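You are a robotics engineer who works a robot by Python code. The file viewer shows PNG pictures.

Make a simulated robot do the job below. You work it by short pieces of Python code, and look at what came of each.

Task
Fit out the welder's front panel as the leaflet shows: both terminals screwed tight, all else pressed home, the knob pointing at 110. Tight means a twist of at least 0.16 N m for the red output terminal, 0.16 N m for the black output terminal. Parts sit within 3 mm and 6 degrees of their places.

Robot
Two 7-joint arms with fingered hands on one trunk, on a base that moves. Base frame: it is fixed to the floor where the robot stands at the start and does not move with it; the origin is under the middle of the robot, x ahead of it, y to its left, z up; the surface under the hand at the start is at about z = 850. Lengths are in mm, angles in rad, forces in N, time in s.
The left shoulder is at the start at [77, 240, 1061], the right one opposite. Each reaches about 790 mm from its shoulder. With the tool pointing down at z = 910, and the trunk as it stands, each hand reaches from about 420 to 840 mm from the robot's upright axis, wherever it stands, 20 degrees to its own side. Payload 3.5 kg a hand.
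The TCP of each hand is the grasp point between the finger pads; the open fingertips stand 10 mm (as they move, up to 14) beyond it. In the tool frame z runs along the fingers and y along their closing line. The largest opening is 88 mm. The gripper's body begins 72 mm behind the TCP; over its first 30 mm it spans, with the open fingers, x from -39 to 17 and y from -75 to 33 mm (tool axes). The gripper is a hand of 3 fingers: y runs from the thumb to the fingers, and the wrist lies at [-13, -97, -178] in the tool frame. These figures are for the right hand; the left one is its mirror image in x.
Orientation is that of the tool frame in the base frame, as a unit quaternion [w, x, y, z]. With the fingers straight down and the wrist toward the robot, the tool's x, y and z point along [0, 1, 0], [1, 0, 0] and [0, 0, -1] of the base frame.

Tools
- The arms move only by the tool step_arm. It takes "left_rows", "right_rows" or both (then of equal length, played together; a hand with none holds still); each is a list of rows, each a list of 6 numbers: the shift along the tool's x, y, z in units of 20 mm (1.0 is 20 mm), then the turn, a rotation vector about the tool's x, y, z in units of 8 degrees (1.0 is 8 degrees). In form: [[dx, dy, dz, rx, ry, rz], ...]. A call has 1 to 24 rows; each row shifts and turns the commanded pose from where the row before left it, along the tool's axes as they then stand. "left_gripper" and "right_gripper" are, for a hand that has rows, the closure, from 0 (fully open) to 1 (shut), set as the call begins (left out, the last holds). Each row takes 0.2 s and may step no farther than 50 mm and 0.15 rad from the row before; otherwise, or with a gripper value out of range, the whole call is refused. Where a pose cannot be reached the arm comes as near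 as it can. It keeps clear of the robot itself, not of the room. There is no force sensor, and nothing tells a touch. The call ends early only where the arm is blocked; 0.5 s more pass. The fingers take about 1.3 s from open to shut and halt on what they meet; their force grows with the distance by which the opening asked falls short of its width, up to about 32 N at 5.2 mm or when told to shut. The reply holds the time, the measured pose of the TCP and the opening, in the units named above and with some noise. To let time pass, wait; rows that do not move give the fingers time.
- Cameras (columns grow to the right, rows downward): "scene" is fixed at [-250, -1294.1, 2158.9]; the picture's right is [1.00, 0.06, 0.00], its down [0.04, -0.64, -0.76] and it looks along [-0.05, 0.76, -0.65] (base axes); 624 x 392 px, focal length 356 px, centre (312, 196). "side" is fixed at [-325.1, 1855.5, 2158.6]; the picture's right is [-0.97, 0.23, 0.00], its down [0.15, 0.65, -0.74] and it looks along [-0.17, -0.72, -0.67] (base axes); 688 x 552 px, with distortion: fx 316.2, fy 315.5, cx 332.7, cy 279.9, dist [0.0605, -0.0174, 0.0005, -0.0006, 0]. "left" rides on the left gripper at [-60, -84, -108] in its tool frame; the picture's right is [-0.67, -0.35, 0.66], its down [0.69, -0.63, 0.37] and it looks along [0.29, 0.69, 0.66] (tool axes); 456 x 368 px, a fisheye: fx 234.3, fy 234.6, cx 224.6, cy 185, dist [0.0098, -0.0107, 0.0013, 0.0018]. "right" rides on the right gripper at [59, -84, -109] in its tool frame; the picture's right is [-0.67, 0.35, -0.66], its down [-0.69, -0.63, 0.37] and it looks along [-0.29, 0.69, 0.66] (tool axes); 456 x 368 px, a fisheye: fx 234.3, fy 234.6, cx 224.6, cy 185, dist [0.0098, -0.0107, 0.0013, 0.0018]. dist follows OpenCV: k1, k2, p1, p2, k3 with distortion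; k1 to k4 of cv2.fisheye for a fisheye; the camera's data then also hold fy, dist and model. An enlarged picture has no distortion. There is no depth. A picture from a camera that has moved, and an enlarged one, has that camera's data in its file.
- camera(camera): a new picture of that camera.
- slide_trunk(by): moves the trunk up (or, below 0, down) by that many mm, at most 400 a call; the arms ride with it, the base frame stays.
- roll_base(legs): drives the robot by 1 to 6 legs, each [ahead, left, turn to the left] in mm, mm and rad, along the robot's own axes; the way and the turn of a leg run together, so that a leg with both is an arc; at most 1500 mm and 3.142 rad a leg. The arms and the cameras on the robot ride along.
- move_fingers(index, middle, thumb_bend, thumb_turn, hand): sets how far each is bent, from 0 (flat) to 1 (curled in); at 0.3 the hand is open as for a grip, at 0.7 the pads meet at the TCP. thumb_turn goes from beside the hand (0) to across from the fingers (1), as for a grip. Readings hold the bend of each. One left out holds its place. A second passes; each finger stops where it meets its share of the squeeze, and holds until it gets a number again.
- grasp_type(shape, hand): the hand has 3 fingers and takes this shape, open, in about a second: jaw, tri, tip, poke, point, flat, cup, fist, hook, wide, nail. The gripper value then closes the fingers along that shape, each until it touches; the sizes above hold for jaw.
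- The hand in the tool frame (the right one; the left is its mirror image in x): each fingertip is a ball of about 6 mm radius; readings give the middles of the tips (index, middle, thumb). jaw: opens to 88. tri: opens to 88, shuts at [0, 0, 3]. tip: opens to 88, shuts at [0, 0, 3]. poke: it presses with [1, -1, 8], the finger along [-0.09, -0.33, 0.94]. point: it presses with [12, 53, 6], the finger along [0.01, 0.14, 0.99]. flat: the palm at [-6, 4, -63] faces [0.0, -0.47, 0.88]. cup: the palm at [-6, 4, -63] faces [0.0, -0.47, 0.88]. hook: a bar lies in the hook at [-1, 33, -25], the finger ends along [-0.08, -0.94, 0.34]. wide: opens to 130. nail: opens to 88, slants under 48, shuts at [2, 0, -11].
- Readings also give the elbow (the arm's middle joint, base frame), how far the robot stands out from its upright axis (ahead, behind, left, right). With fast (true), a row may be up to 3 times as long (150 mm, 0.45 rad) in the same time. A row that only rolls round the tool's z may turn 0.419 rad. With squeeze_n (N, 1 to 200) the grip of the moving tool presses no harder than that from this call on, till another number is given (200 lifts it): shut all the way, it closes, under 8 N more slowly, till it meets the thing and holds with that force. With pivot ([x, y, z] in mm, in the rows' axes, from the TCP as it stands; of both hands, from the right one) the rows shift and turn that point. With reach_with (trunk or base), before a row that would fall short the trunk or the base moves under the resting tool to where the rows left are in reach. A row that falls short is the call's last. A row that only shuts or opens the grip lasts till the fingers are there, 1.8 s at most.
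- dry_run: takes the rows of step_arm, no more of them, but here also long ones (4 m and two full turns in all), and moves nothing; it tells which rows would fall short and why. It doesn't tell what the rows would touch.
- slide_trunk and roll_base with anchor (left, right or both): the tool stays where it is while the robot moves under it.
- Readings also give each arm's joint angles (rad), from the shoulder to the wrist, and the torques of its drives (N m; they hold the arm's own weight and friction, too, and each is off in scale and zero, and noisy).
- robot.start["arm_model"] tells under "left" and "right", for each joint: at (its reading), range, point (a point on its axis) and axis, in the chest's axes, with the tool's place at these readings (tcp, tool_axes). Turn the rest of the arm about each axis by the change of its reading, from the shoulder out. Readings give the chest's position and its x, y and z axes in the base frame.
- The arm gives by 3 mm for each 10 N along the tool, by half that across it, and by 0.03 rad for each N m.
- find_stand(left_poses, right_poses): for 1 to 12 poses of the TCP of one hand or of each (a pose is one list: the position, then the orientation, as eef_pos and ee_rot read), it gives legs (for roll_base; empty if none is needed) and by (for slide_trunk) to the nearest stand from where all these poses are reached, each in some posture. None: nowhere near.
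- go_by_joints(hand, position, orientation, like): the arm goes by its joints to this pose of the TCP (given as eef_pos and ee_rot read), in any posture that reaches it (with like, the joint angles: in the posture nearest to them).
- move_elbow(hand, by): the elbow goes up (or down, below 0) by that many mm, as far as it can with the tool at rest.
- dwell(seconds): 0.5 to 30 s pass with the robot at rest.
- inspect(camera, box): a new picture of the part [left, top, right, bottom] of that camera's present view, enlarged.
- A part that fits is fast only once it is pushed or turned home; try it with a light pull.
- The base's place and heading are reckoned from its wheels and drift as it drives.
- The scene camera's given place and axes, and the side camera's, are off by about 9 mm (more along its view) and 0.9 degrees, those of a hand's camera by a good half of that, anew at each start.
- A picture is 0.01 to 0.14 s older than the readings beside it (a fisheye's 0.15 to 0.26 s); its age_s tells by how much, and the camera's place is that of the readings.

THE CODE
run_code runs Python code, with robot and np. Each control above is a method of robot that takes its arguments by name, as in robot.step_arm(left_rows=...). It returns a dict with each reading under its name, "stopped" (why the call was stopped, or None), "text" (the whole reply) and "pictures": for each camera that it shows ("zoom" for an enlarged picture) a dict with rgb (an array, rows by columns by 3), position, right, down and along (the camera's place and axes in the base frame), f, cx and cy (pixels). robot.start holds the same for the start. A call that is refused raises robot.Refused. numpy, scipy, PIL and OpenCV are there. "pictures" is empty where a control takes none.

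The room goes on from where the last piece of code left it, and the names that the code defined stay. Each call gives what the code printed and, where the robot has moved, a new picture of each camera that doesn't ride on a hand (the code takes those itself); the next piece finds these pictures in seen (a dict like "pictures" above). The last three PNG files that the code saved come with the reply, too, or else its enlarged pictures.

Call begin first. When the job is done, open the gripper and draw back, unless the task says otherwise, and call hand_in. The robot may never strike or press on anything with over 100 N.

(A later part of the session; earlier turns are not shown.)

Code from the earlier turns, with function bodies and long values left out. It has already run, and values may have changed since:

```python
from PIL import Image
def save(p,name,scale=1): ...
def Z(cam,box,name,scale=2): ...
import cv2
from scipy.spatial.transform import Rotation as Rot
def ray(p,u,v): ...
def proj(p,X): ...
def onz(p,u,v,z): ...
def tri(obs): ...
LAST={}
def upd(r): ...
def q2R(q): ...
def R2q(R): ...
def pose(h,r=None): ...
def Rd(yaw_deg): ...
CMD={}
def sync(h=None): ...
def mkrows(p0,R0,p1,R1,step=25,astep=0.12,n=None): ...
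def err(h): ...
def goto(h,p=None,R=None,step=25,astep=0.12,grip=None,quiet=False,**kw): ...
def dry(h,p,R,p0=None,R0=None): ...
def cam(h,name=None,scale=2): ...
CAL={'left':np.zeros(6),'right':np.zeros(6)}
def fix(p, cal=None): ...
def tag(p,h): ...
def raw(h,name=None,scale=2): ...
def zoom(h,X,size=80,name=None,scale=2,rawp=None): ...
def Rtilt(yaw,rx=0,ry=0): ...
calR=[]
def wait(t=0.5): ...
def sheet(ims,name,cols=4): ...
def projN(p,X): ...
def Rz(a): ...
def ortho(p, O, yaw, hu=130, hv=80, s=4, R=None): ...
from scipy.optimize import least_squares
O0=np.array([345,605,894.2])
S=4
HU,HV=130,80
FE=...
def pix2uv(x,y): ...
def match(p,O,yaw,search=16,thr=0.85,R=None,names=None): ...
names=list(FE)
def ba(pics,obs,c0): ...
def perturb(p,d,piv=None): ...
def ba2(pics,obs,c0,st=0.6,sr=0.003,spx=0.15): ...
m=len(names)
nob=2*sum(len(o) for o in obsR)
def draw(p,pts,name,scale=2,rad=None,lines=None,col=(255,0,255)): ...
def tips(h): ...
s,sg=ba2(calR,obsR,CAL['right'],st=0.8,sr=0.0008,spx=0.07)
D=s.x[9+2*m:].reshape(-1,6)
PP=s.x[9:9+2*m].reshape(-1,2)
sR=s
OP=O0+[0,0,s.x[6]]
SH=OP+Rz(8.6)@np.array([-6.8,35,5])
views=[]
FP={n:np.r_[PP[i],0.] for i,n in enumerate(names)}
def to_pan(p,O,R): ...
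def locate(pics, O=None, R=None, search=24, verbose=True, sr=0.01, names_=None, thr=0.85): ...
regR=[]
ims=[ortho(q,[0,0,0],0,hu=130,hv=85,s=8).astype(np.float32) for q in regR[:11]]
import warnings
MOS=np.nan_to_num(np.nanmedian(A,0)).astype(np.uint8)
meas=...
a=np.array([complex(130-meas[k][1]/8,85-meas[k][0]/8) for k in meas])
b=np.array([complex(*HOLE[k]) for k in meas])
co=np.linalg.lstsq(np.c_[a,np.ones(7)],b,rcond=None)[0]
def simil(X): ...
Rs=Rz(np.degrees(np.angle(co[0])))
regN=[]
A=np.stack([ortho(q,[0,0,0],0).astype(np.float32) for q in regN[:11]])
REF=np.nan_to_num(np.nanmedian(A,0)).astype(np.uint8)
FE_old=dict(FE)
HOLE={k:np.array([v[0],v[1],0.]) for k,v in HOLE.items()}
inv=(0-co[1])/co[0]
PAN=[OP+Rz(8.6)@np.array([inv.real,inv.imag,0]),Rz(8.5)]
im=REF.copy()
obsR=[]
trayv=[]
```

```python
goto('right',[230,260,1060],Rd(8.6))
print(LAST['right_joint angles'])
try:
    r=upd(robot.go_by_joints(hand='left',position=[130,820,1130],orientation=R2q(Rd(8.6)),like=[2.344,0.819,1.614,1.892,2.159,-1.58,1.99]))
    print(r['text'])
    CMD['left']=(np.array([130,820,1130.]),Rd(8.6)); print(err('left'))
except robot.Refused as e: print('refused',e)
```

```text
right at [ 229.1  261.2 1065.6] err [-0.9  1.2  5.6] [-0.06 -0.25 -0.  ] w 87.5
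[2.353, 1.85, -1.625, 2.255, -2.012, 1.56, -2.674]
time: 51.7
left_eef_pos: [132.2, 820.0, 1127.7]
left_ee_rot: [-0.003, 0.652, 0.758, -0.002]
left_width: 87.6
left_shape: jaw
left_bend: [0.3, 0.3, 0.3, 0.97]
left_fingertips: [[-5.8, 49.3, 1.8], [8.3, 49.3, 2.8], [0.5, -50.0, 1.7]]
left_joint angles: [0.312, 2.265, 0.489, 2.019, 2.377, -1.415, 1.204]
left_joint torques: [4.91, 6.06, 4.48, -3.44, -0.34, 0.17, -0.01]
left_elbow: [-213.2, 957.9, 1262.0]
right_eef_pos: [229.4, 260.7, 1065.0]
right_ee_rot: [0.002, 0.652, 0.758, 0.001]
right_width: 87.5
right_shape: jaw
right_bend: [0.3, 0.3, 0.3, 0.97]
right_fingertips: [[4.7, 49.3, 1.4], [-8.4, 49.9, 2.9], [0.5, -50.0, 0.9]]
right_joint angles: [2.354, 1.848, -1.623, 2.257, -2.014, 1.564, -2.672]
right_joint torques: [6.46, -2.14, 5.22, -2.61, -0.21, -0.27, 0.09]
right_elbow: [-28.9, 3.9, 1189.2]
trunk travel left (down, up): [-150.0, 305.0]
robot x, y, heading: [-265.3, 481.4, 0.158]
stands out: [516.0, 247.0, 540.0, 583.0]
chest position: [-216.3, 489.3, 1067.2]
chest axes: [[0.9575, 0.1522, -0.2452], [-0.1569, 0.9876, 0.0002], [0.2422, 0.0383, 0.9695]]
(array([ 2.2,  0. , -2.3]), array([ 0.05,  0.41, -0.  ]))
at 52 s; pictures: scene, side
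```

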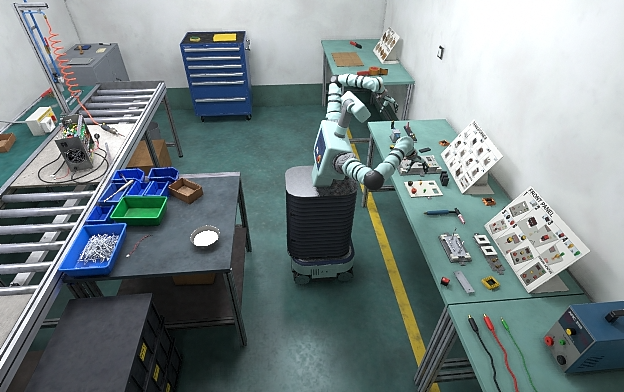

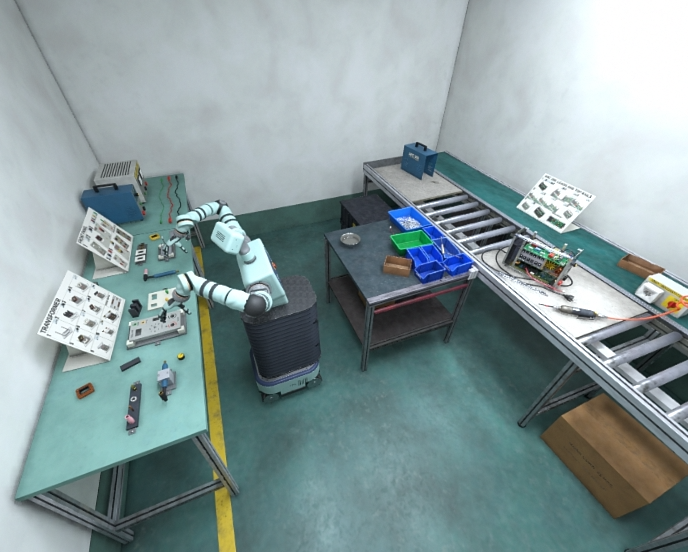

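```python
PC=np.array([335,618,890.])
plans=[(8.6,0,0,[-70,70,170]),(8.6,0,0,[-50,40,110]),(-15,0,0,[-40,30,120]),(-40,0,0,[-40,30,110]),(-60,0,0,[-40,30,110]),(-30,-20,0,[-40,20,130]),(8.6,-20,0,[-50,10,120]),(8.6,0,-20,[-40,30,130]),(35,0,0,[-50,30,110]),(60,0,0,[-50,30,110]),(35,0,15,[-70,40,130]),(8.6,15,0,[-50,60,110])]
calL=[]
for yaw,rx,ry,t in plans:
    R=Rtilt(yaw,rx,ry); p=PC-R@np.array(t,float)
    d=dry('left',p,R)['text']
    if not d.startswith('every'): print('skip',yaw,d[:150]); continue
    if not goto('left',p,R): break
    wait(0.6); print('   ',LAST['left_joint angles'])
    z=zoom('left',PC,170); calL.append(z)
if calL: sheet([z['rgb'] for z in calL],'s.png')
```

```text
skip 8.6 left hand would fall short: row 10, 11, 12 (row 10: joint 2 at its end (1 is at the shoulder); short by 10.0 mm and 0.0 rad; another posture of the ar
skip 8.6 left hand would fall short: row 9, 10, 11, 12 (row 9: joint 2 at its end (1 is at the shoulder); short by 18.0 mm and 0.0 rad; another posture of the 
skip -15 left hand would fall short: row 9, 10, 11, 12 (row 9: joint 2 at its end (1 is at the shoulder); short by 13.0 mm and 0.017 rad; another posture of th
skip -40 left hand would fall short: row 9, 10, 11, 12 (row 9: joint 2 at its end (1 is at the shoulder); short by 18.0 mm and 0.052 rad; another posture of th
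skip -60 left hand would fall short: row 8, 9, 10, 11, 12 (row 8: joint 2 at its end (1 is at the shoulder); short by 9.0 mm and 0.035 rad; another posture of 
left at [ 300.2  685.8 1005.6] err [-0.02  1.53  0.28] [-0.04 -0.06 -0.05] w 87.6
    [-0.805, 2.552, 1.11, 1.789, 1.684, -0.337, 0.63]
skip 8.6 left hand would fall short: row 10, 11 (row 10: joint 1, 2 at its end (1 is at the shoulder); short by 3.0 mm and 0.052 rad; another posture of the ar
skip 8.6 left hand would fall short: row 11 (row 11: joint 2 at its end (1 is at the shoulder); short by 2.0 mm and 0.07 rad; another posture of the arm reache
skip 35 left hand would fall short: row 3, 4, 5, 6, 7, 8, 9, 10, 11, 12 (row 3: joint 1, 2 at its end (1 is at the shoulder); short by 4.0 mm and 0.07 rad; an
skip 60 left hand would fall short: row 3, 4, 5, 6, 7, 8, 9, 10, 11, 12 (row 3: joint 2 at its end (1 is at the shoulder); short by 6.0 mm and 0.122 rad; anot
skip 35 left hand would fall short: row 3, 4, 5, 6, 7, 8, 9, 10, 11, 12 (row 3: joint 1, 2 at its end (1 is at the shoulder); short by 6.0 mm and 0.105 rad; a
skip 8.6 left hand would fall short: row 3, 4, 5, 6, 7, 8, 9, 10, 11, 12 (row 3: joint 1, 2 at its end (1 is at the shoulder); short by 4.0 mm and 0.07 rad; an
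at 56 s; pictures: scene, side, s.png
```

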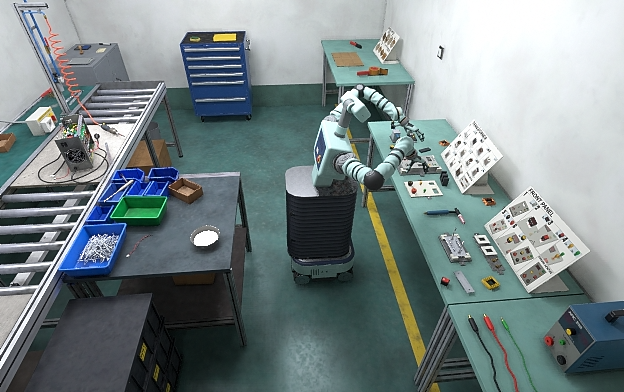

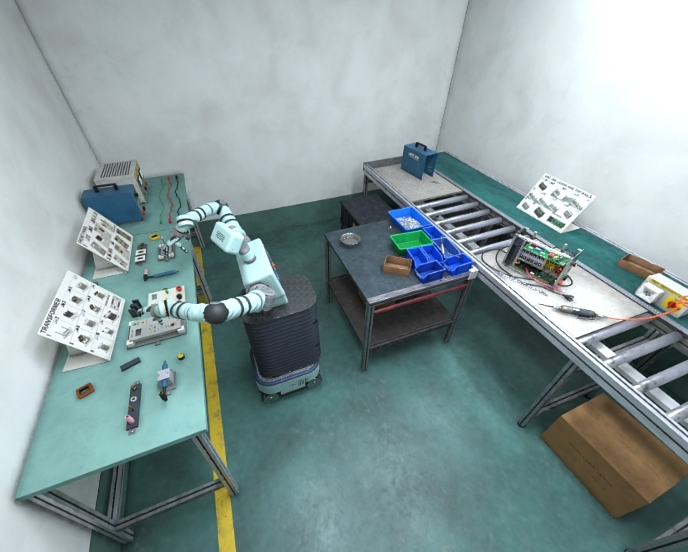

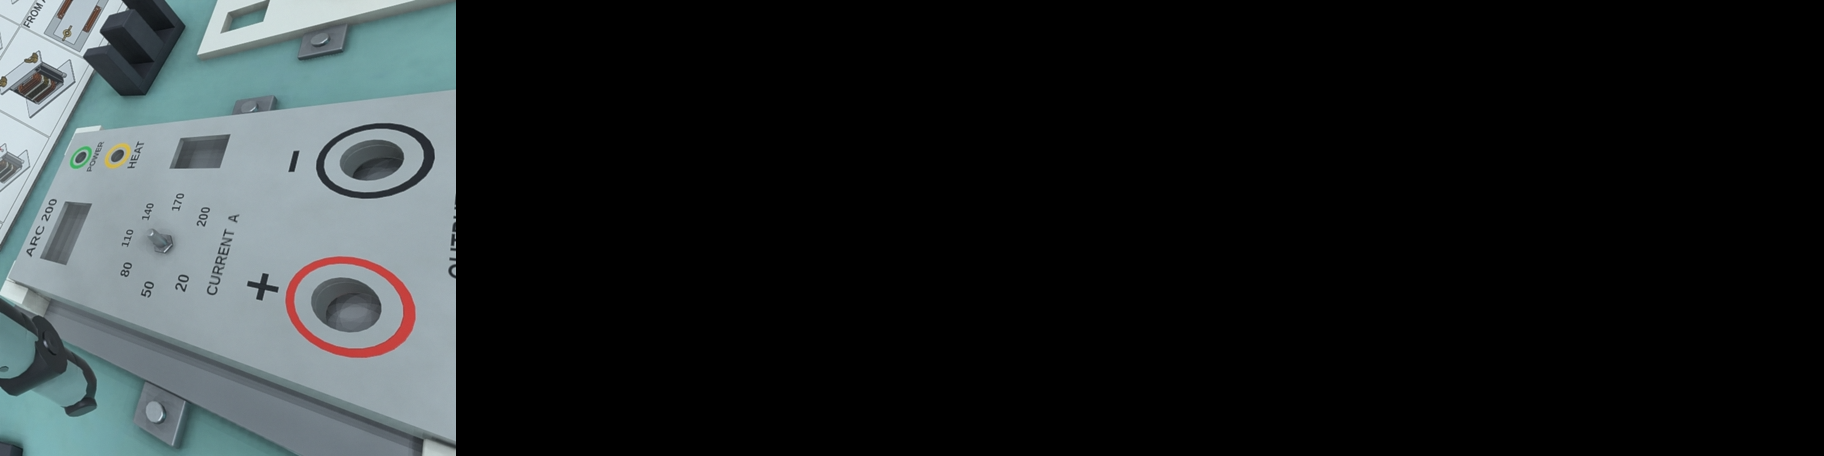

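```python
AM=robot.start['arm_model']
def fk_chest(h,q):
    M=AM[h]; R=np.eye(3); t=np.zeros(3); pts=[]; axs=[]
    for i in range(7):
        a=np.array(M['axis'][i]); a=a/np.linalg.norm(a); c=np.array(M['point'][i])
        pts.append(R@c+t); axs.append(R@a)
        Ri=Rot.from_rotvec(a*(q[i]-M['at'][i])).as_matrix()
        t=t+R@(c-Ri@c); R=R@Ri
    return R@np.array(M['tcp'])+t, R@np.array(M['tool_axes']).T, np.array(pts), np.array(axs)
def chest(): return np.array(LAST['chest position']),np.array(LAST['chest axes']).T
def fk(h,q,ch=None):
    c,C=ch or chest(); p,R,pts,axs=fk_chest(h,q); return C@p+c,C@R,pts@C.T+c,axs@C.T
for h in ('left','right'):
    p,R,pts,axs=fk(h,LAST[h+'_joint angles']); print(h,p-pose(h)[0],np.degrees(Rot.from_matrix(R@pose(h)[1].T).as_rotvec()),pts[3],LAST[h+'_elbow'])
qr=np.array([2.344,0.819,-1.614,1.892,-2.159,1.58,-1.99])
pr,Rr,ptr,axr=fk_chest('right',qr); Mi=np.diag([1,-1,1.])
import itertools
best=[]
for sg_ in itertools.product([1,-1],repeat=4):
    q=qr*np.array([1,1,sg_[0],1,sg_[1],sg_[2],sg_[3]]); p,R,pts,_=fk_chest('left',q)
    best.append((np.linalg.norm(p-Mi@pr)+np.linalg.norm(pts-ptr@Mi),sg_))
print(sorted(best)[:3])
```

```text
left [-1.28 -2.33  1.94] [0.21 0.   0.08] [ -56.39  923.66 1218.89] [-58.7, 926.5, 1217.7]
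right [-0.73 -1.77  2.55] [ 0.17 -0.12 -0.11] [ -27.42    0.12 1187.92] [-32.1, 3.2, 1191.0]
[(np.float64(13.920617208744238), (1, 1, 1, 1)), (np.float64(28.561095294700557), (1, -1, -1, 1)), (np.float64(64.16750773838284), (1, -1, -1, -1))]
at 56 s; pictures: none, as the robot has not moved
```

```python
goto('left',[200,780,1100],Rtilt(-10,-10,0))
print(dry('left',[60,900,1200],Rd(8.6))['text'])
goto('left',[60,900,1200],Rd(8.6))
try:
    r=upd(robot.go_by_joints(hand='left',position=[100,860,1200],orientation=R2q(Rd(8.6)),like=[2.35,1.5,-1.62,2.1,-2.05,1.56,-2.4]))
    CMD['left']=(np.array([100,860,1200.]),Rd(8.6)); print(err('left'),LAST['left_joint angles'],LAST['time'])
except robot.Refused as e: print('refused',e)
```

```text
left at [ 198.7  778.9 1099.3] err [-1.3 -1.1 -0.7] [ 0.07 -0.11 -0.18] w 87.6
every row is in reach
left fingertips at the last pose, as now bent (base frame): [[109.0, 902.0, 1198.0], [108.0, 916.0, 1197.0], [11.0, 892.0, 1199.0]]
left at [  60.5  900.1 1197.4] err [ 0.5  0.1 -2.6] [ 0.02 -0.32  0.16] w 87.6
refused it found no way there; nothing moved
at 60 s; pictures: scene, side
```

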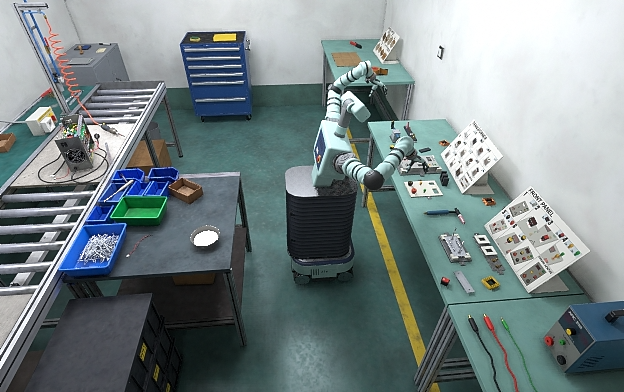

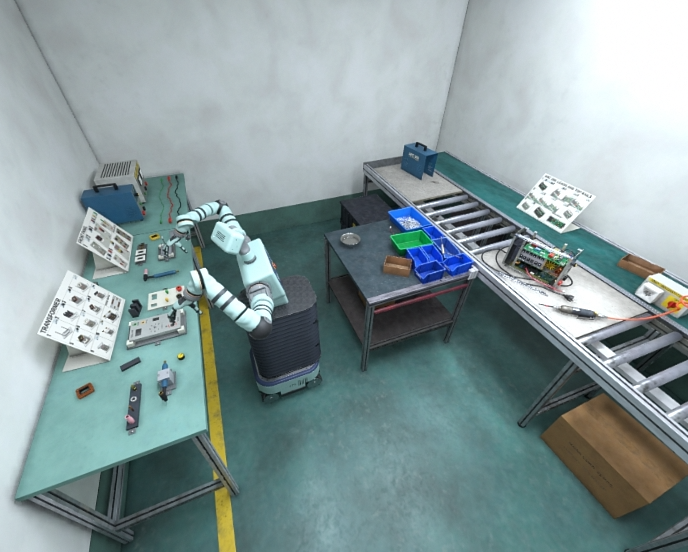

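```python
LIM=np.array(AM['left']['range'])
def ik(h,p,R,q0,ch=None,it=60,stay=0.0):
    q=np.array(q0,float); ch=ch or chest()
    for _ in range(it):
        pp,RR,pts,axs=fk(h,q,ch)
        e=np.r_[(p-pp)/300,Rot.from_matrix(R@RR.T).as_rotvec()]
        if np.linalg.norm(e)<1e-4: return q
        J=np.vstack([np.cross(axs,pp-pts).T/300,axs.T])
        dq=J.T@np.linalg.solve(J@J.T+1e-3*np.eye(6),e); dq*=min(1,0.4/np.abs(dq).max())
        q=np.clip(q+dq,LIM[:,0],LIM[:,1])
    return None
def margin(q): return np.min(np.minimum(q-LIM[:,0],LIM[:,1]-q))
rng=np.random.default_rng(0)
def sols(h,p,R,n=150):
    out=[]
    for _ in range(n):
        q=ik(h,np.array(p,float),R,rng.uniform(LIM[:,0],LIM[:,1]))
        if q is not None and all(np.abs(q-o).max()>0.35 for o in out): out.append(q)
    return sorted(out,key=lambda q:(np.sign(q[5]),q[0]))
print(LAST['left_joint angles'])
for tgt in ([330,660,960],[100,860,1200]):
    print(tgt)
    for q in sols('left',tgt,Rd(8.6)): print(q,round(margin(q),2),fk('left',q)[2][3])
```

```text
[0.047, 1.93, 1.131, 1.843, 2.615, -2.162, 1.363]
[330, 660, 960]
[ 1.24  0.13 -0.1   1.65  1.12 -2.58  1.45] 0.28 [ 66.04 740.71 918.59]
[ 1.25 -0.13  0.16  1.65  0.72 -2.52  1.11] 0.27 [ 55.59 671.89 911.73]
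[ 1.3  -0.32  0.37  1.65  0.36 -2.36  0.8 ] 0.09 [ 45.26 620.89 922.95]
[ 1.38  0.56 -0.56  1.66  1.45 -2.26  1.69] 0.6 [ 72.34 842.98 986.93]
[ 1.6   0.8  -0.95  1.67  1.56 -1.89  1.72] 0.84 [  66.8   881.54 1065.57]
[ 2.1   0.92 -1.68  1.68  1.67 -1.31  1.69] 0.84 [  47.81  871.79 1191.26]
[ 2.46  0.79 -2.21  1.67  1.79 -0.87  1.62] 0.35 [  29.61  815.12 1267.58]
[ 2.66  0.58 -2.57  1.66  2.02 -0.52  1.44] 0.0 [  15.09  746.62 1303.88]
[ 1.24 -0.05  0.08  1.65  1.93  2.56  2.31] 0.31 [ 58.98 691.62 911.14]
[ 1.31  0.43 -0.4   1.65  2.7   2.4   2.97] 0.04 [ 72.16 814.48 957.7 ]
[ 1.35 -0.4   0.49  1.66  1.69  2.27  2.15] 0.0 [ 39.78 597.87 933.22]
[ 1.67  0.84 -1.06  1.67 -2.69  1.8  -2.55] 0.17 [  64.38  885.52 1086.37]
[ 1.92  0.92 -1.43  1.68 -2.38  1.5  -2.31] 0.48 [  54.99  883.82 1151.36]
[ 2.23  0.89 -1.87  1.68 -2.07  1.16 -2.1 ] 0.7 [  41.75  856.85 1220.19]
[ 2.66  0.58 -2.57  1.66 -1.38  0.52 -1.97] 0.0 [  15.06  746.55 1303.92]
[100, 860, 1200]
[-1.01  2.1   2.16  1.81  2.49 -2.17  1.47] 0.14 [-172.88  995.47 1196.21]
[-0.45  2.07  1.55  1.8   2.5  -2.03  1.37] 0.36 [-190.29  990.79 1210.97]
[-0.05  2.09  1.11  1.81  2.53 -1.94  1.3 ] 0.33 [-201.86  986.01 1221.33]
[ 0.57  2.25  0.35  1.84  2.59 -1.67  1.09] 0.27 [-237.68  959.54 1256.79]
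[ 0.69  2.57 -0.02  1.85  2.77 -1.33  0.74] 0.0 [-273.6   894.61 1306.45]
[ 1.58  1.51 -0.19  1.92  2.86 -2.78  2.02] 0.0 [-100.69 1005.15 1153.52]
[ 1.69  1.64 -0.41  1.92  2.66 -2.43  1.71] 0.21 [-134.16 1007.94 1174.2 ]
[ 2.04  1.75 -0.85  1.94  2.56 -2.18  1.51] 0.3 [-165.67 1004.81 1196.71]
[ 2.4  -0.06  1.27  1.96 -0.37 -2.79 -0.13] 0.07 [  52.91  620.28 1224.62]
[ 2.6  -0.1   1.49  1.96 -0.85 -2.33 -0.48] 0.31 [  18.1   596.45 1260.02]
[ 2.97  1.79 -1.9   1.96  2.48 -1.96  1.35] 0.0 [-196.99  995.5  1223.1 ]
[ 2.97 -0.05  1.9   1.96 -1.38 -1.76 -0.7 ] 0.0 [ -62.44  583.32 1324.01]
[ 1.57  1.49 -0.17  1.92 -2.81  2.86  2.64] 0.0 [ -96.03 1004.27 1150.86]
[ 1.64  1.6  -0.32  1.92 -2.45  2.53  2.92] 0.09 [-122.82 1007.7  1166.83]
[ 2.39 -0.06  1.26  1.96  0.28  2.83  0.52] 0.04 [  54.19  621.5  1223.17]
[ 2.61 -0.1   1.5   1.96  0.57  2.31  0.95] 0.31 [  16.38  595.63 1261.6 ]
[ 2.97 -0.05  1.9   1.96  0.67  1.76  1.35] 0.0 [ -62.44  583.3  1324.  ]
at 60 s; pictures: none, as the robot has not moved
```

```python
try:
    r=upd(robot.go_by_joints(hand='left',position=[100,860,1200],orientation=R2q(Rd(8.6)),like=[2.04,1.75,-0.85,1.94,2.56,-2.18,1.51]))
    CMD['left']=(np.array([100,860,1200.]),Rd(8.6)); print(err('left'),LAST['left_joint angles'],LAST['time'])
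    for yaw,rx,ry,t in plans:
        R=Rtilt(yaw,rx,ry); p=PC-R@np.array(t,float)
        d=dry('left',p,R)['text']
        if not d.startswith('every'): print('skip',yaw,d[:150]); continue
        if not goto('left',p,R): break
        wait(0.6); print('   ',LAST['left_joint angles'])
        z=zoom('left',PC,170); calL.append(z)
    sheet([z['rgb'] for z in calL],'s.png')
except robot.Refused as e: print('refused',e)
```

```text
(array([ 0. , -0.8,  0.4]), array([ 0.24,  0.1 , -0.  ])) [2.014, 1.737, -0.801, 1.939, 2.59, -2.232, 1.555] 63.3
left at [ 252.4  675.9 1057.9] err [-2.92 -0.85 -2.1 ] [ 0.24  0.1  -0.  ] w 87.6
    [1.916, 1.07, -1.073, 1.911, 1.96, -1.967, 1.888]
left at [286.3 660.4 997.9] err [-1.67 -1.06 -2.1 ] [ 0.39  0.27 -0.  ] w 87.6
    [1.778, 0.949, -1.086, 1.847, 1.751, -1.894, 1.862]
left at [ 316.3  664.6 1008.6] err [-0.07  0.2  -1.4 ] [ 0.2   0.3  -0.27] w 87.6
    [1.66, 0.927, -0.904, 1.686, 1.745, -1.674, 1.185]
left at [337.3 666.7 999.2] err [-0.43 -1.23 -0.8 ] [0.   0.   0.16] w 87.6
    [1.576, 0.848, -0.773, 1.468, 1.901, -1.592, 0.527]
left at [353.7 662.  999.6] err [-0.94 -1.98 -0.4 ] [ 0.03 -0.11  0.13] w 87.6
    [1.609, 0.73, -0.709, 1.19, 2.11, -1.716, 0.077]
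left at [ 298.7  684.8 1004.5] err [-1.52  0.53 -0.82] [-0.21  0.    0.02] w 87.6
    [1.25, 1.042, -0.557, 1.948, 1.499, -1.272, 0.77]
left at [276.4 662.2 998.8] err [-1.25  2.3  -0.54] [-0.12 -0.02  0.02] w 87.6
    [1.499, 0.901, -0.859, 2.14, 1.351, -2.093, 2.018]
left at [293.5 698.6 999.5] err [0.43 3.96 1.02] [-0.18 -0.04  0.14] w 87.6
    [1.363, 1.0, -0.611, 1.885, 1.656, -1.73, 1.686]
left at [ 282.   641.1 1001.1] err [ 0.25 -0.65  1.1 ] [0.   0.   0.23] w 87.6
    [1.901, 0.789, -1.19, 1.747, 1.997, -2.307, 2.574]
left at [276.1 616.9 999.4] err [-0.6  -0.12 -0.6 ] [ 0.22 -0.06 -0.13] w 87.6
    [2.236, 0.639, -1.63, 1.552, 2.299, -2.194, 2.948]
left at [ 284.   622.9 1032.8] err [ 1.25  0.02 -0.89] [-0.01  0.02  0.12] w 87.6
    [2.241, 0.639, -1.553, 1.478, 2.25, -2.253, 2.393]
left at [ 299.   663.3 1009.1] err [ 0.63  0.27 -2.68] [-0.13 -0.35  0.17] w 87.6
    [1.862, 0.869, -1.115, 1.536, 2.051, -1.97, 1.703]
at 90 s; pictures: scene, side, s.png
```

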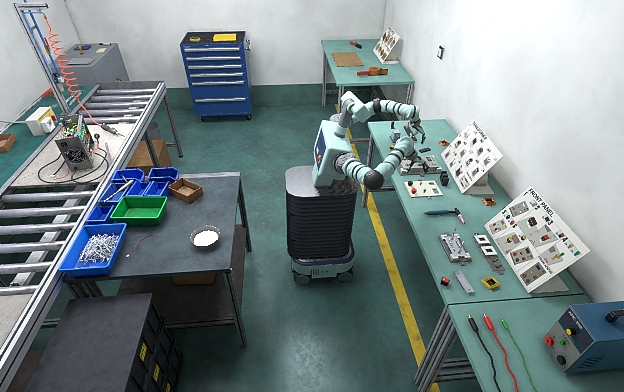

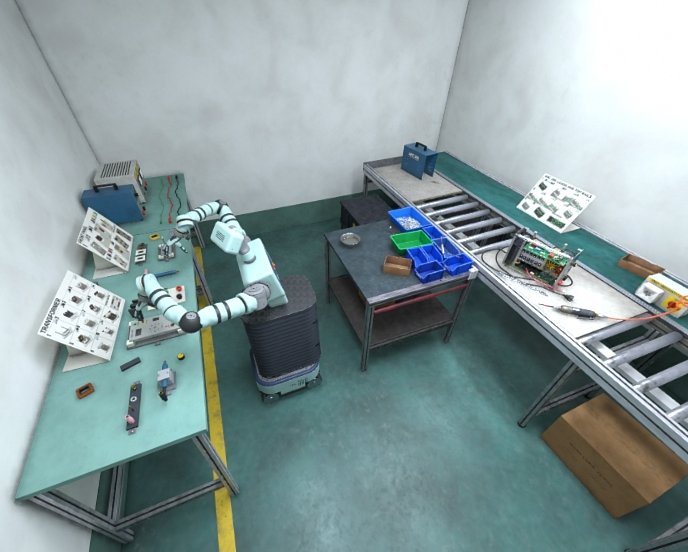

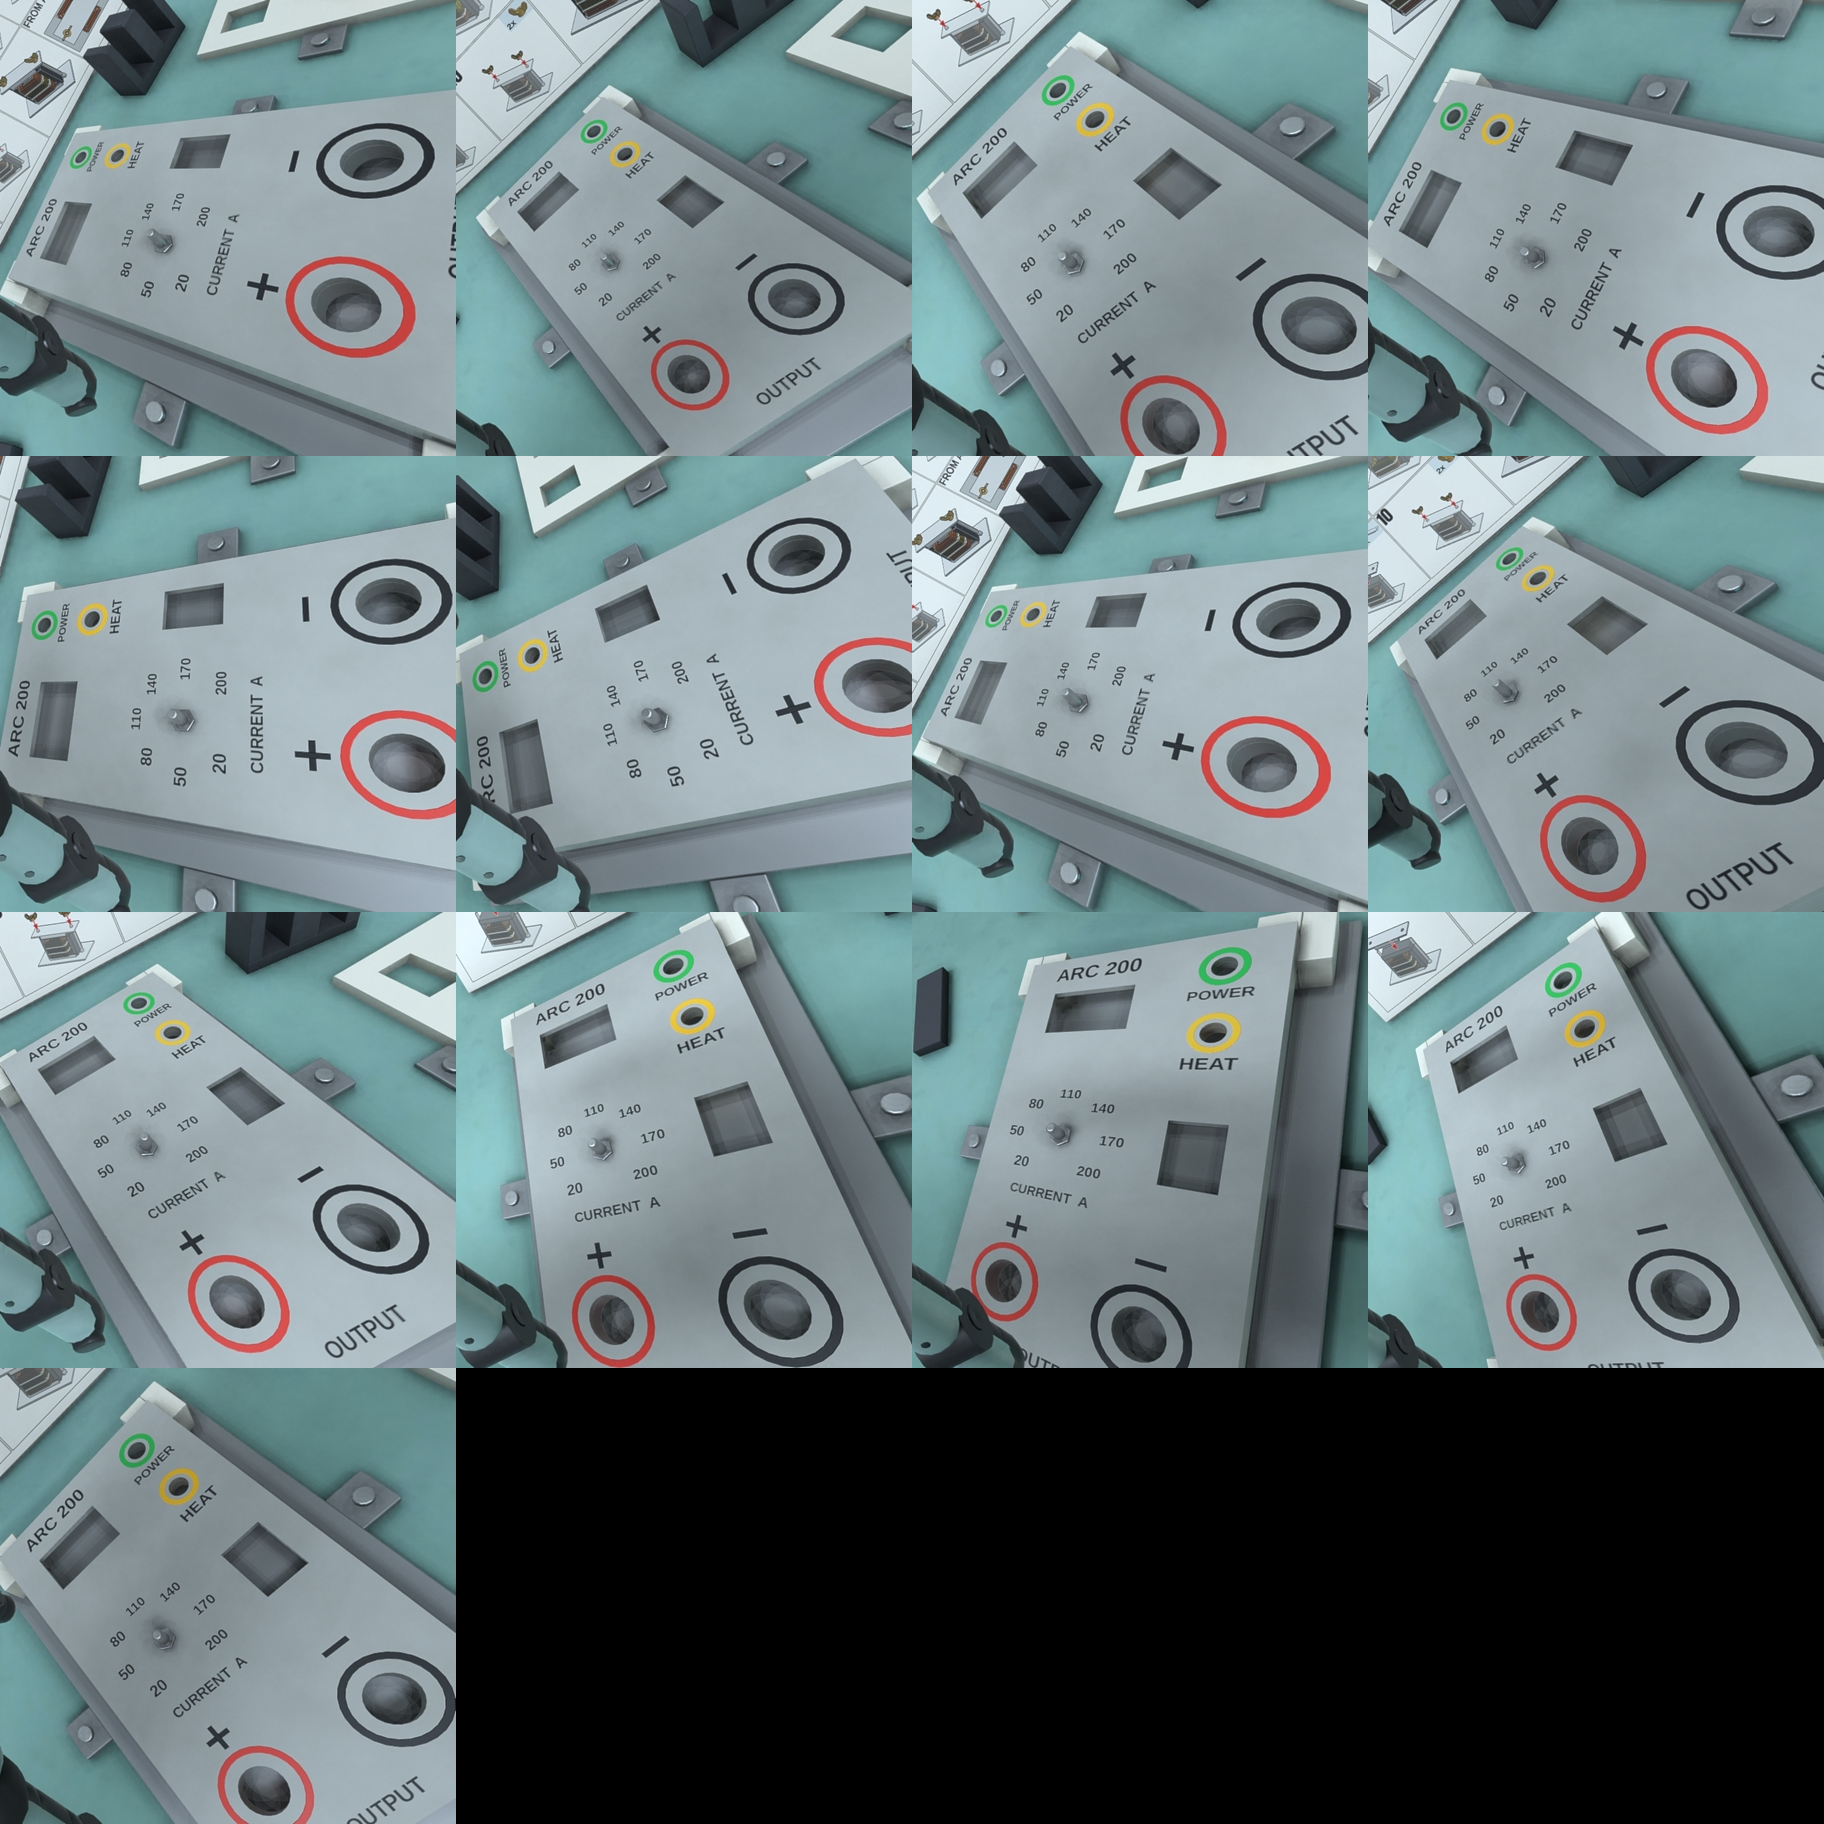

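```python
PAN=[np.array([334.7,618.6,890.2]),Rz(8.72)]
obsL=[]
for z in calL:
    L=locate(z,search=70)
    obsL.append(match(z,L[0],0,R=L[1],search=6) if L else {})
def ba3(pics,obs,st=0.8,sr=0.0008,spx=0.1):
    n=len(pics)
    def res(x):
        Rp=Rot.from_rotvec(x[15:18]).as_matrix()@PAN[1]; O=PAN[0]+x[12:15]
        D=x[18:].reshape(n,6); out=[]
        for p,o,d in zip(pics,obs,D):
            if not o: continue
            q=perturb(fix(p,x[:6] if p['hand']=='left' else x[6:12]),d)
            out.append((projN(q,np.array([FP[k] for k in o])@Rp.T+O)-np.array(list(o.values()))).ravel()/spx)
        out+= [(D/np.r_[[st]*3,[sr]*3]).ravel(),x[:3]/6,x[3:6]/0.015,x[6:9]/6,x[9:12]/0.015]
        return np.concatenate(out)
    s=least_squares(res,np.r_[CAL['left'],CAL['right'],np.zeros(6+6*n)],x_scale='jac')
    return s,np.sqrt(np.diag(np.linalg.inv(s.jac.T@s.jac)))
s,sg=ba3(calL+calR,obsL+obsR)
for i,nm in enumerate(['left','right','panel']): print(nm,s.x[6*i:6*i+3],np.degrees(s.x[6*i+3:6*i+6]),'+-',sg[6*i:6*i+3],np.degrees(sg[6*i+3:6*i+6]))
D=s.x[18:].reshape(-1,6); print(np.c_[D[:,:3],np.degrees(D[:,3:])])
CAL['left']=s.x[:6].copy(); CAL['right']=s.x[6:12].copy()
PAN=[PAN[0]+s.x[12:15],Rot.from_rotvec(s.x[15:18]).as_matrix()@PAN[1]]; print(PAN[0],np.degrees(Rot.from_matrix(PAN[1]).as_rotvec()))
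T=tips('left')
z1=zoom('left',T[0],76); z2=zoom('left',T[2],76)
sheet([draw(z1,T,None,rad=6),draw(z2,T,None,rad=6)],'s.png',2)
```

```text
marks 19 rms 0.69 O [332.32 619.79 882.44] rot [ 0.51 -0.28  9.03]
marks 20 rms 0.22 O [328.86 619.23 882.69] rot [0.6  0.06 8.89]
marks 17 rms 0.21 O [328.34 618.08 882.18] rot [0.71 0.05 8.88]
marks 18 rms 0.35 O [329.48 620.55 881.57] rot [ 0.71 -0.11  8.93]
marks 18 rms 0.55 O [331.62 621.99 882.64] rot [ 0.6  -0.39  8.81]
marks 17 rms 0.72 O [331.66 623.5  883.62] rot [ 0.56 -0.51  8.83]
marks 19 rms 0.71 O [331.51 620.19 880.9 ] rot [ 0.56 -0.2   8.97]
marks 19 rms 0.49 O [332.04 619.46 880.04] rot [0.63 0.08 9.05]
marks 20 rms 0.56 O [329.52 616.07 882.3 ] rot [0.76 0.1  8.78]
marks 19 rms 0.51 O [329.38 616.62 881.41] rot [0.54 0.3  8.81]
marks 18 rms 0.54 O [330.42 613.85 882.24] rot [0.37 0.48 8.77]
marks 19 rms 0.38 O [327.08 617.88 882.25] rot [0.59 0.32 8.79]
marks 18 rms 0.36 O [327.6  618.38 882.41] rot [0.69 0.06 8.67]
left [ 1.68  4.57 -7.94] [-0.09 -0.57  0.12] +- [0.38 0.37 0.79] [0.03 0.03 0.06]
right [-2.42 -4.65  3.8 ] [-0.69  0.35 -0.11] +- [0.41 0.39 0.8 ] [0.03 0.03 0.06]
panel [-0.88 -0.18  0.01] [ 0.12 -0.04 -0.01] +- [0.32 0.33 0.78] [0.02 0.03 0.06]
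[[ 0.35  0.38 -1.32  0.04  0.02 -0.01]
 [-0.09 -0.07 -0.7   0.03  0.02 -0.06]
 [ 0.54  0.49 -0.01 -0.01  0.02 -0.04]
 [-0.24  0.1   0.76 -0.01 -0.03 -0.09]
 [-1.07  0.23 -0.34 -0.01  0.01  0.02]
 [ 0.32 -0.27 -1.29 -0.04 -0.01  0.  ]
 [ 0.93 -0.01  0.17  0.01 -0.04  0.05]
 [-0.21 -0.42  0.93 -0.01 -0.01 -0.03]
 [-0.38 -0.12  0.07 -0.04  0.01  0.02]
 [-0.06 -0.42  0.82  0.01  0.01  0.02]
 [ 0.2   0.67 -0.07 -0.   -0.01  0.06]
 [ 0.83  0.2   0.26 -0.   -0.03  0.06]
 [-0.63 -0.17  1.24 -0.    0.02  0.01]
 [-0.43  0.1  -1.38  0.01 -0.01  0.02]
 [ 0.59  0.32 -1.    0.02  0.02 -0.01]
 [-0.41 -0.36 -0.47 -0.03  0.03  0.06]
 [-1.38  0.18  0.   -0.01 -0.    0.02]
 [-0.3  -0.47  0.63  0.01 -0.01 -0.04]
 [ 1.41 -0.38  1.11  0.02 -0.03  0.02]
 [ 0.39  1.35  0.94 -0.03 -0.01 -0.03]
 [-0.86  0.11  0.18  0.01  0.06 -0.09]
 [ 0.35 -0.66  0.8   0.03 -0.02  0.01]
 [ 0.14 -0.32 -0.66 -0.   -0.02  0.03]
 [-0.   -0.47 -0.65 -0.01 -0.01 -0.  ]]
[333.82 618.42 890.21] [ 0.12 -0.05  8.71]
at 90 s; pictures: s.png
```

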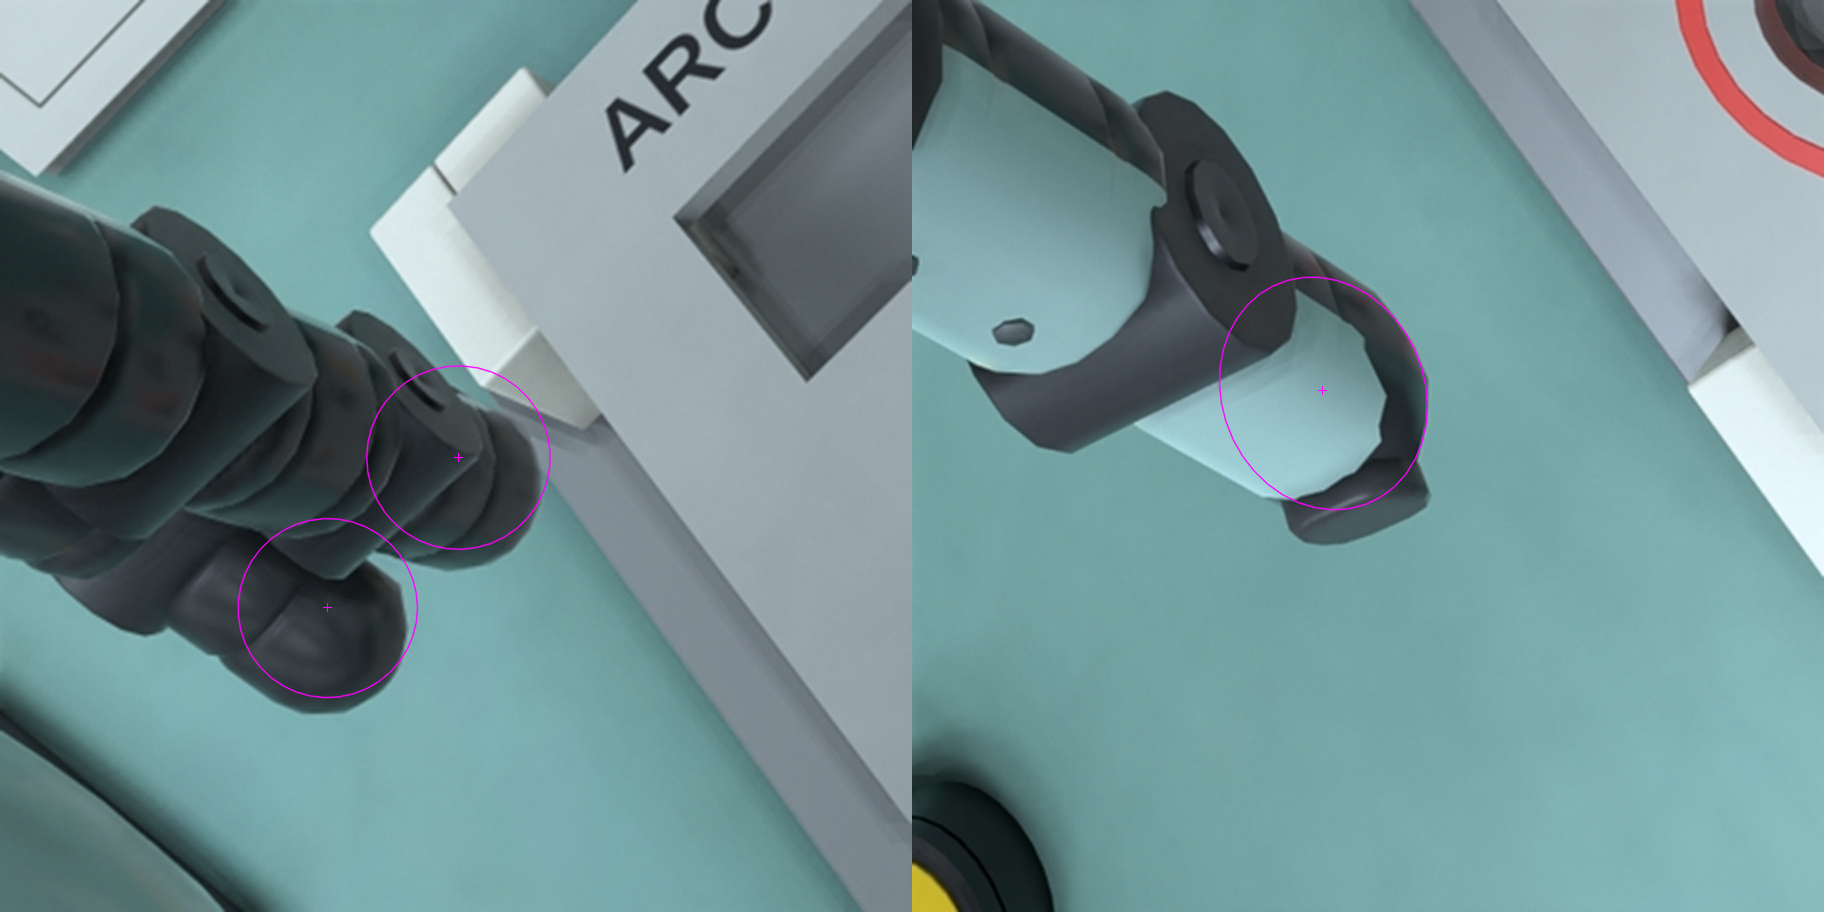

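```python
goto('left',[230,740,1080],Rd(8.6))
goto('right',[180,300,1180],Rd(8.6))
print(LAST['right_joint angles'])
for q in sols('right',[180,300,1180],Rd(8.6),100): print(q,round(margin(q),2))
```

```text
left at [ 230.6  738.5 1079.7] err [ 0.6 -1.5 -0.3] [ 0.15  0.17 -0.  ] w 87.6
right at [ 177.8  299.9 1181.4] err [-2.2 -0.1  1.4] [-0.06 -0.25 -0.  ] w 87.5
[2.627, 1.679, -1.482, 2.108, -1.957, 1.993, -2.8]
[-1.15  2.27  2.36  1.96  2.51 -2.31  1.83] 0.0
[-0.31  2.19  1.4   1.94  2.49 -1.91  1.55] 0.37
[ 0.17  2.25  0.85  1.96  2.52 -1.71  1.4 ] 0.31
[ 0.59  2.57  0.23  1.98  2.68 -1.31  1.03] 0.0
[ 1.82  1.47 -0.49  2.08  2.73 -2.55  2.09] 0.13
[ 2.37 -0.3   1.2   2.1  -0.33 -2.86  0.05] 0.0
[ 2.63  1.67 -1.5   2.1   2.48 -1.97  1.64] 0.34
[ 2.7  -0.36  1.59  2.1  -0.98 -2.2  -0.43] 0.05
[ 2.97  1.66 -1.91  2.1   2.44 -1.84  1.55] 0.0
[-1.12  2.26  2.33  1.96 -2.3   2.29 -2.99] 0.02
[-0.68  2.19  1.82  1.94 -2.04  2.05 -2.87] 0.13
[-0.02  2.21  1.08  1.95 -1.76  1.8  -2.79] 0.21
[ 0.49  2.41  0.43  1.98 -1.4   1.47 -2.79] 0.15
[ 1.75  1.4  -0.37  2.07 -2.7   2.78  3.  ] 0.0
[ 1.98  1.56 -0.72  2.08 -2.24  2.32 -2.95] 0.06
[ 2.32  1.65 -1.14  2.1  -2.05  2.09 -2.83] 0.17
[ 2.37 -0.3   1.2   2.1   0.22  2.86  0.6 ] 0.0
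[ 2.54 -0.35  1.41  2.1   0.51  2.44  0.98] 0.06
[ 2.81 -0.35  1.72  2.1   0.66  2.05  1.27] 0.05
[ 2.97  1.66 -1.91  2.1  -1.86  1.84 -2.75] 0.0
at 93 s; pictures: scene, side
```

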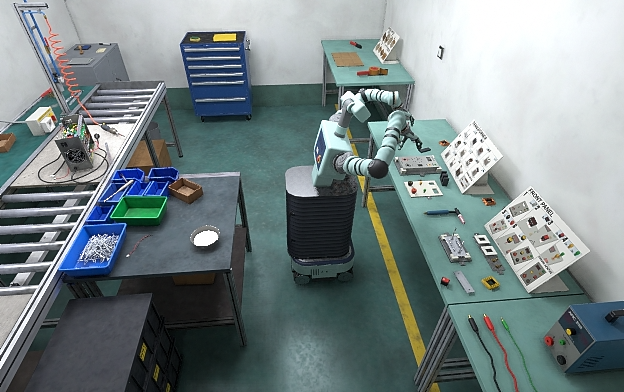

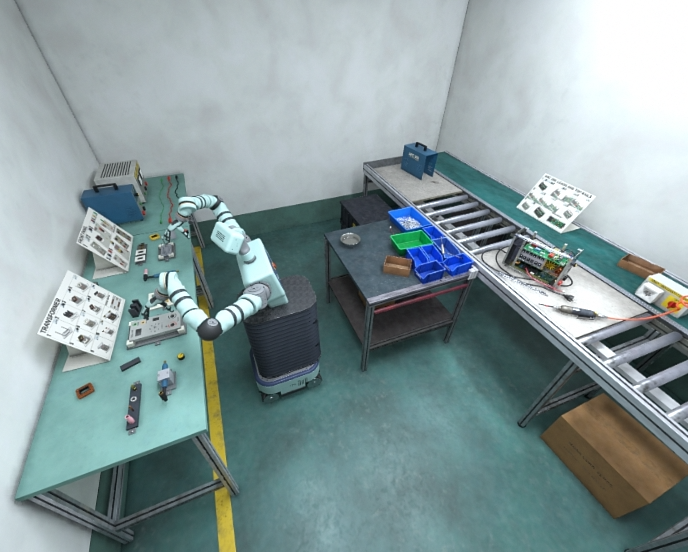

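```python
q0=np.array(LAST['right_joint angles']); q1=np.array([2.63,1.67,-1.5,2.1,2.48,-1.97,1.64])
for t in np.linspace(0,1,9):
    p,R,pts,axs=fk('right',q0+(q1-q0)*t); print(round(t,2),p,R[:,2],axs[4]@axs[6])
for tgt,R in [([300,430,1080],Rtilt(20,-20,0)),([300,430,1080],Rtilt(20,-35,0)),([300,430,1080],Rtilt(30,-35,20))]:
    print(tgt)
    for q in sols('right',tgt,R,60):
        if q[0]>1: print(q,round(margin(q),2))
```

```text
0.0 [ 174.87  297.53 1184.13] [ 0.01  0.   -1.  ] -0.057156750212264566
0.12 [ 133.61  392.94 1208.33] [-0.23  0.53 -0.82] 0.3048775449544416
0.25 [  89.25  460.17 1288.59] [-0.43  0.88 -0.21] 0.653767997939309
0.38 [  92.26  471.18 1392.95] [-0.23  0.82  0.53] 0.9056387750879967
0.5 [ 154.89  436.25 1454.12] [0.38 0.45 0.81] 0.9999316041678626
0.62 [ 233.    388.41 1431.3 ] [0.92 0.11 0.38] 0.9139680811694629
0.75 [ 269.48  351.23 1344.24] [ 0.94 -0.03 -0.35] 0.6684098209366854
0.88 [ 243.93  325.36 1247.32] [ 0.51 -0.02 -0.86] 0.32229594214727336
1.0 [ 179.87  299.94 1183.13] [ 0.01  0.   -1.  ] -0.04115389751170745
[300, 430, 1080]
[ 1.27  0.39 -0.02  2.13  1.68 -2.86  1.7 ] 0.0
[ 1.3   0.69 -0.22  2.13  1.61 -2.44  1.64] 0.39
[ 1.4  -0.28  0.44  2.13  0.91 -2.86  0.89] 0.0
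[ 1.47  1.07 -0.57  2.14  1.56 -1.94  1.63] 0.37
[ 2.04  1.35 -1.32  2.16  1.49 -1.39  1.66] 0.35
[ 2.41  1.36 -1.78  2.16  1.44 -1.15  1.68] 0.35
[ 1.3   0.68 -0.22  2.13  2.86  2.44  2.9 ] 0.0
[ 1.47  1.06 -0.57  2.14 -2.84  1.94 -2.78] 0.02
[ 1.48 -0.4   0.58  2.14  1.51  2.65  1.48] 0.0
[ 1.93  1.33 -1.19  2.16 -2.48  1.47 -2.34] 0.35
[ 2.52  1.34 -1.91  2.16 -2.31  1.08 -2.03] 0.35
[300, 430, 1080]
[ 1.11  0.41 -0.06  2.29  1.11 -2.29  1.25] 0.22
[ 1.19 -0.25  0.31  2.3   0.66 -2.34  0.56] 0.15
[ 1.34  1.1  -0.55  2.31  1.18 -1.77  1.64] 0.21
[ 2.66  1.32 -2.18  2.32  0.88 -1.07  2.17] 0.19
[ 1.17 -0.17  0.26  2.3   2.11  2.36  2.04] 0.22
[ 2.19  1.41 -1.62  2.33 -2.83  1.27 -1.88] 0.03
[300, 430, 1080]
[ 1.09  0.11  0.36  2.21  1.37 -2.25  1.  ] 0.3
[ 1.11  1.28 -0.4   2.21  1.24 -1.04  1.34] 0.3
[ 1.41  1.5  -0.83  2.23  1.1  -0.77  1.51] 0.28
[ 1.42 -0.37  0.84  2.23  1.21 -2.66  0.7 ] 0.03
[ 2.29  1.58 -1.89  2.24  0.68 -0.49  1.94] 0.27
[ 2.62  1.51 -2.29  2.23  0.37 -0.42  2.28] 0.27
[ 2.82 -0.17  2.56  2.22 -0.18 -1.83 -1.11] 0.0
[1.09 0.09 0.37 2.21 2.86 2.27 2.48] 0.0
[ 1.36  1.48 -0.77  2.23 -2.43  0.8  -2.07] 0.29
[ 2.13  1.59 -1.7   2.24 -2.63  0.53 -1.57] 0.23
[ 2.51  1.54 -2.15  2.23 -2.86  0.44 -1.23] 0.0
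at 93 s; pictures: none, as the robot has not moved
```

```python
tgt=np.array([290,390,1130.]); R=Rtilt(30,-35,20)
print(dry('right',tgt,R)['text'][:200])
if goto('right',tgt,R):
    q0=np.array(LAST['right_joint angles']); print(q0)
    q1=ik('right',tgt,R,np.r_[q0[:4],0.68,-0.49,1.94]); print(q1)
    for t in np.linspace(0,1,7):
        p,RR,pts,axs=fk('right',q0+(q1-q0)*t); print(round(t,2),p)
    try:
        r=upd(robot.go_by_joints(hand='right',position=tgt.tolist(),orientation=R2q(R),like=q1.tolist()))
        print(err('right'),LAST['right_joint angles'])
    except robot.Refused as e: print('refused',e)
```

```text
every row is in reach
right fingertips at the last pose, as now bent (base frame): [[324.0, 412.0, 1161.0], [333.0, 402.0, 1156.0], [251.0, 375.0, 1104.0]]
right at [ 288.9  391.5 1132.5] err [-1.1  1.5  2.5] [-0.06 -0.2   0.4 ] w 87.8
[ 2.1   1.76 -1.48  2.22 -2.04  0.53 -2.12]
[ 2.26  1.74 -1.68  2.22  1.29 -0.5   1.35]
0.0 [ 286.19  388.55 1135.75]
0.17 [ 246.31  427.55 1168.21]
0.33 [ 247.74  432.56 1216.83]
0.5 [ 279.89  412.97 1235.82]
0.67 [ 309.07  391.22 1212.08]
0.83 [ 311.71  383.46 1167.48]
1.0 [ 290.  390. 1130.]
(array([0.2, 0.3, 0. ]), array([ 0.15, -0.14, -0.04])) [2.166, 1.756, -1.576, 2.225, 1.314, -0.511, 1.335]
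at 100 s; pictures: scene, side
```

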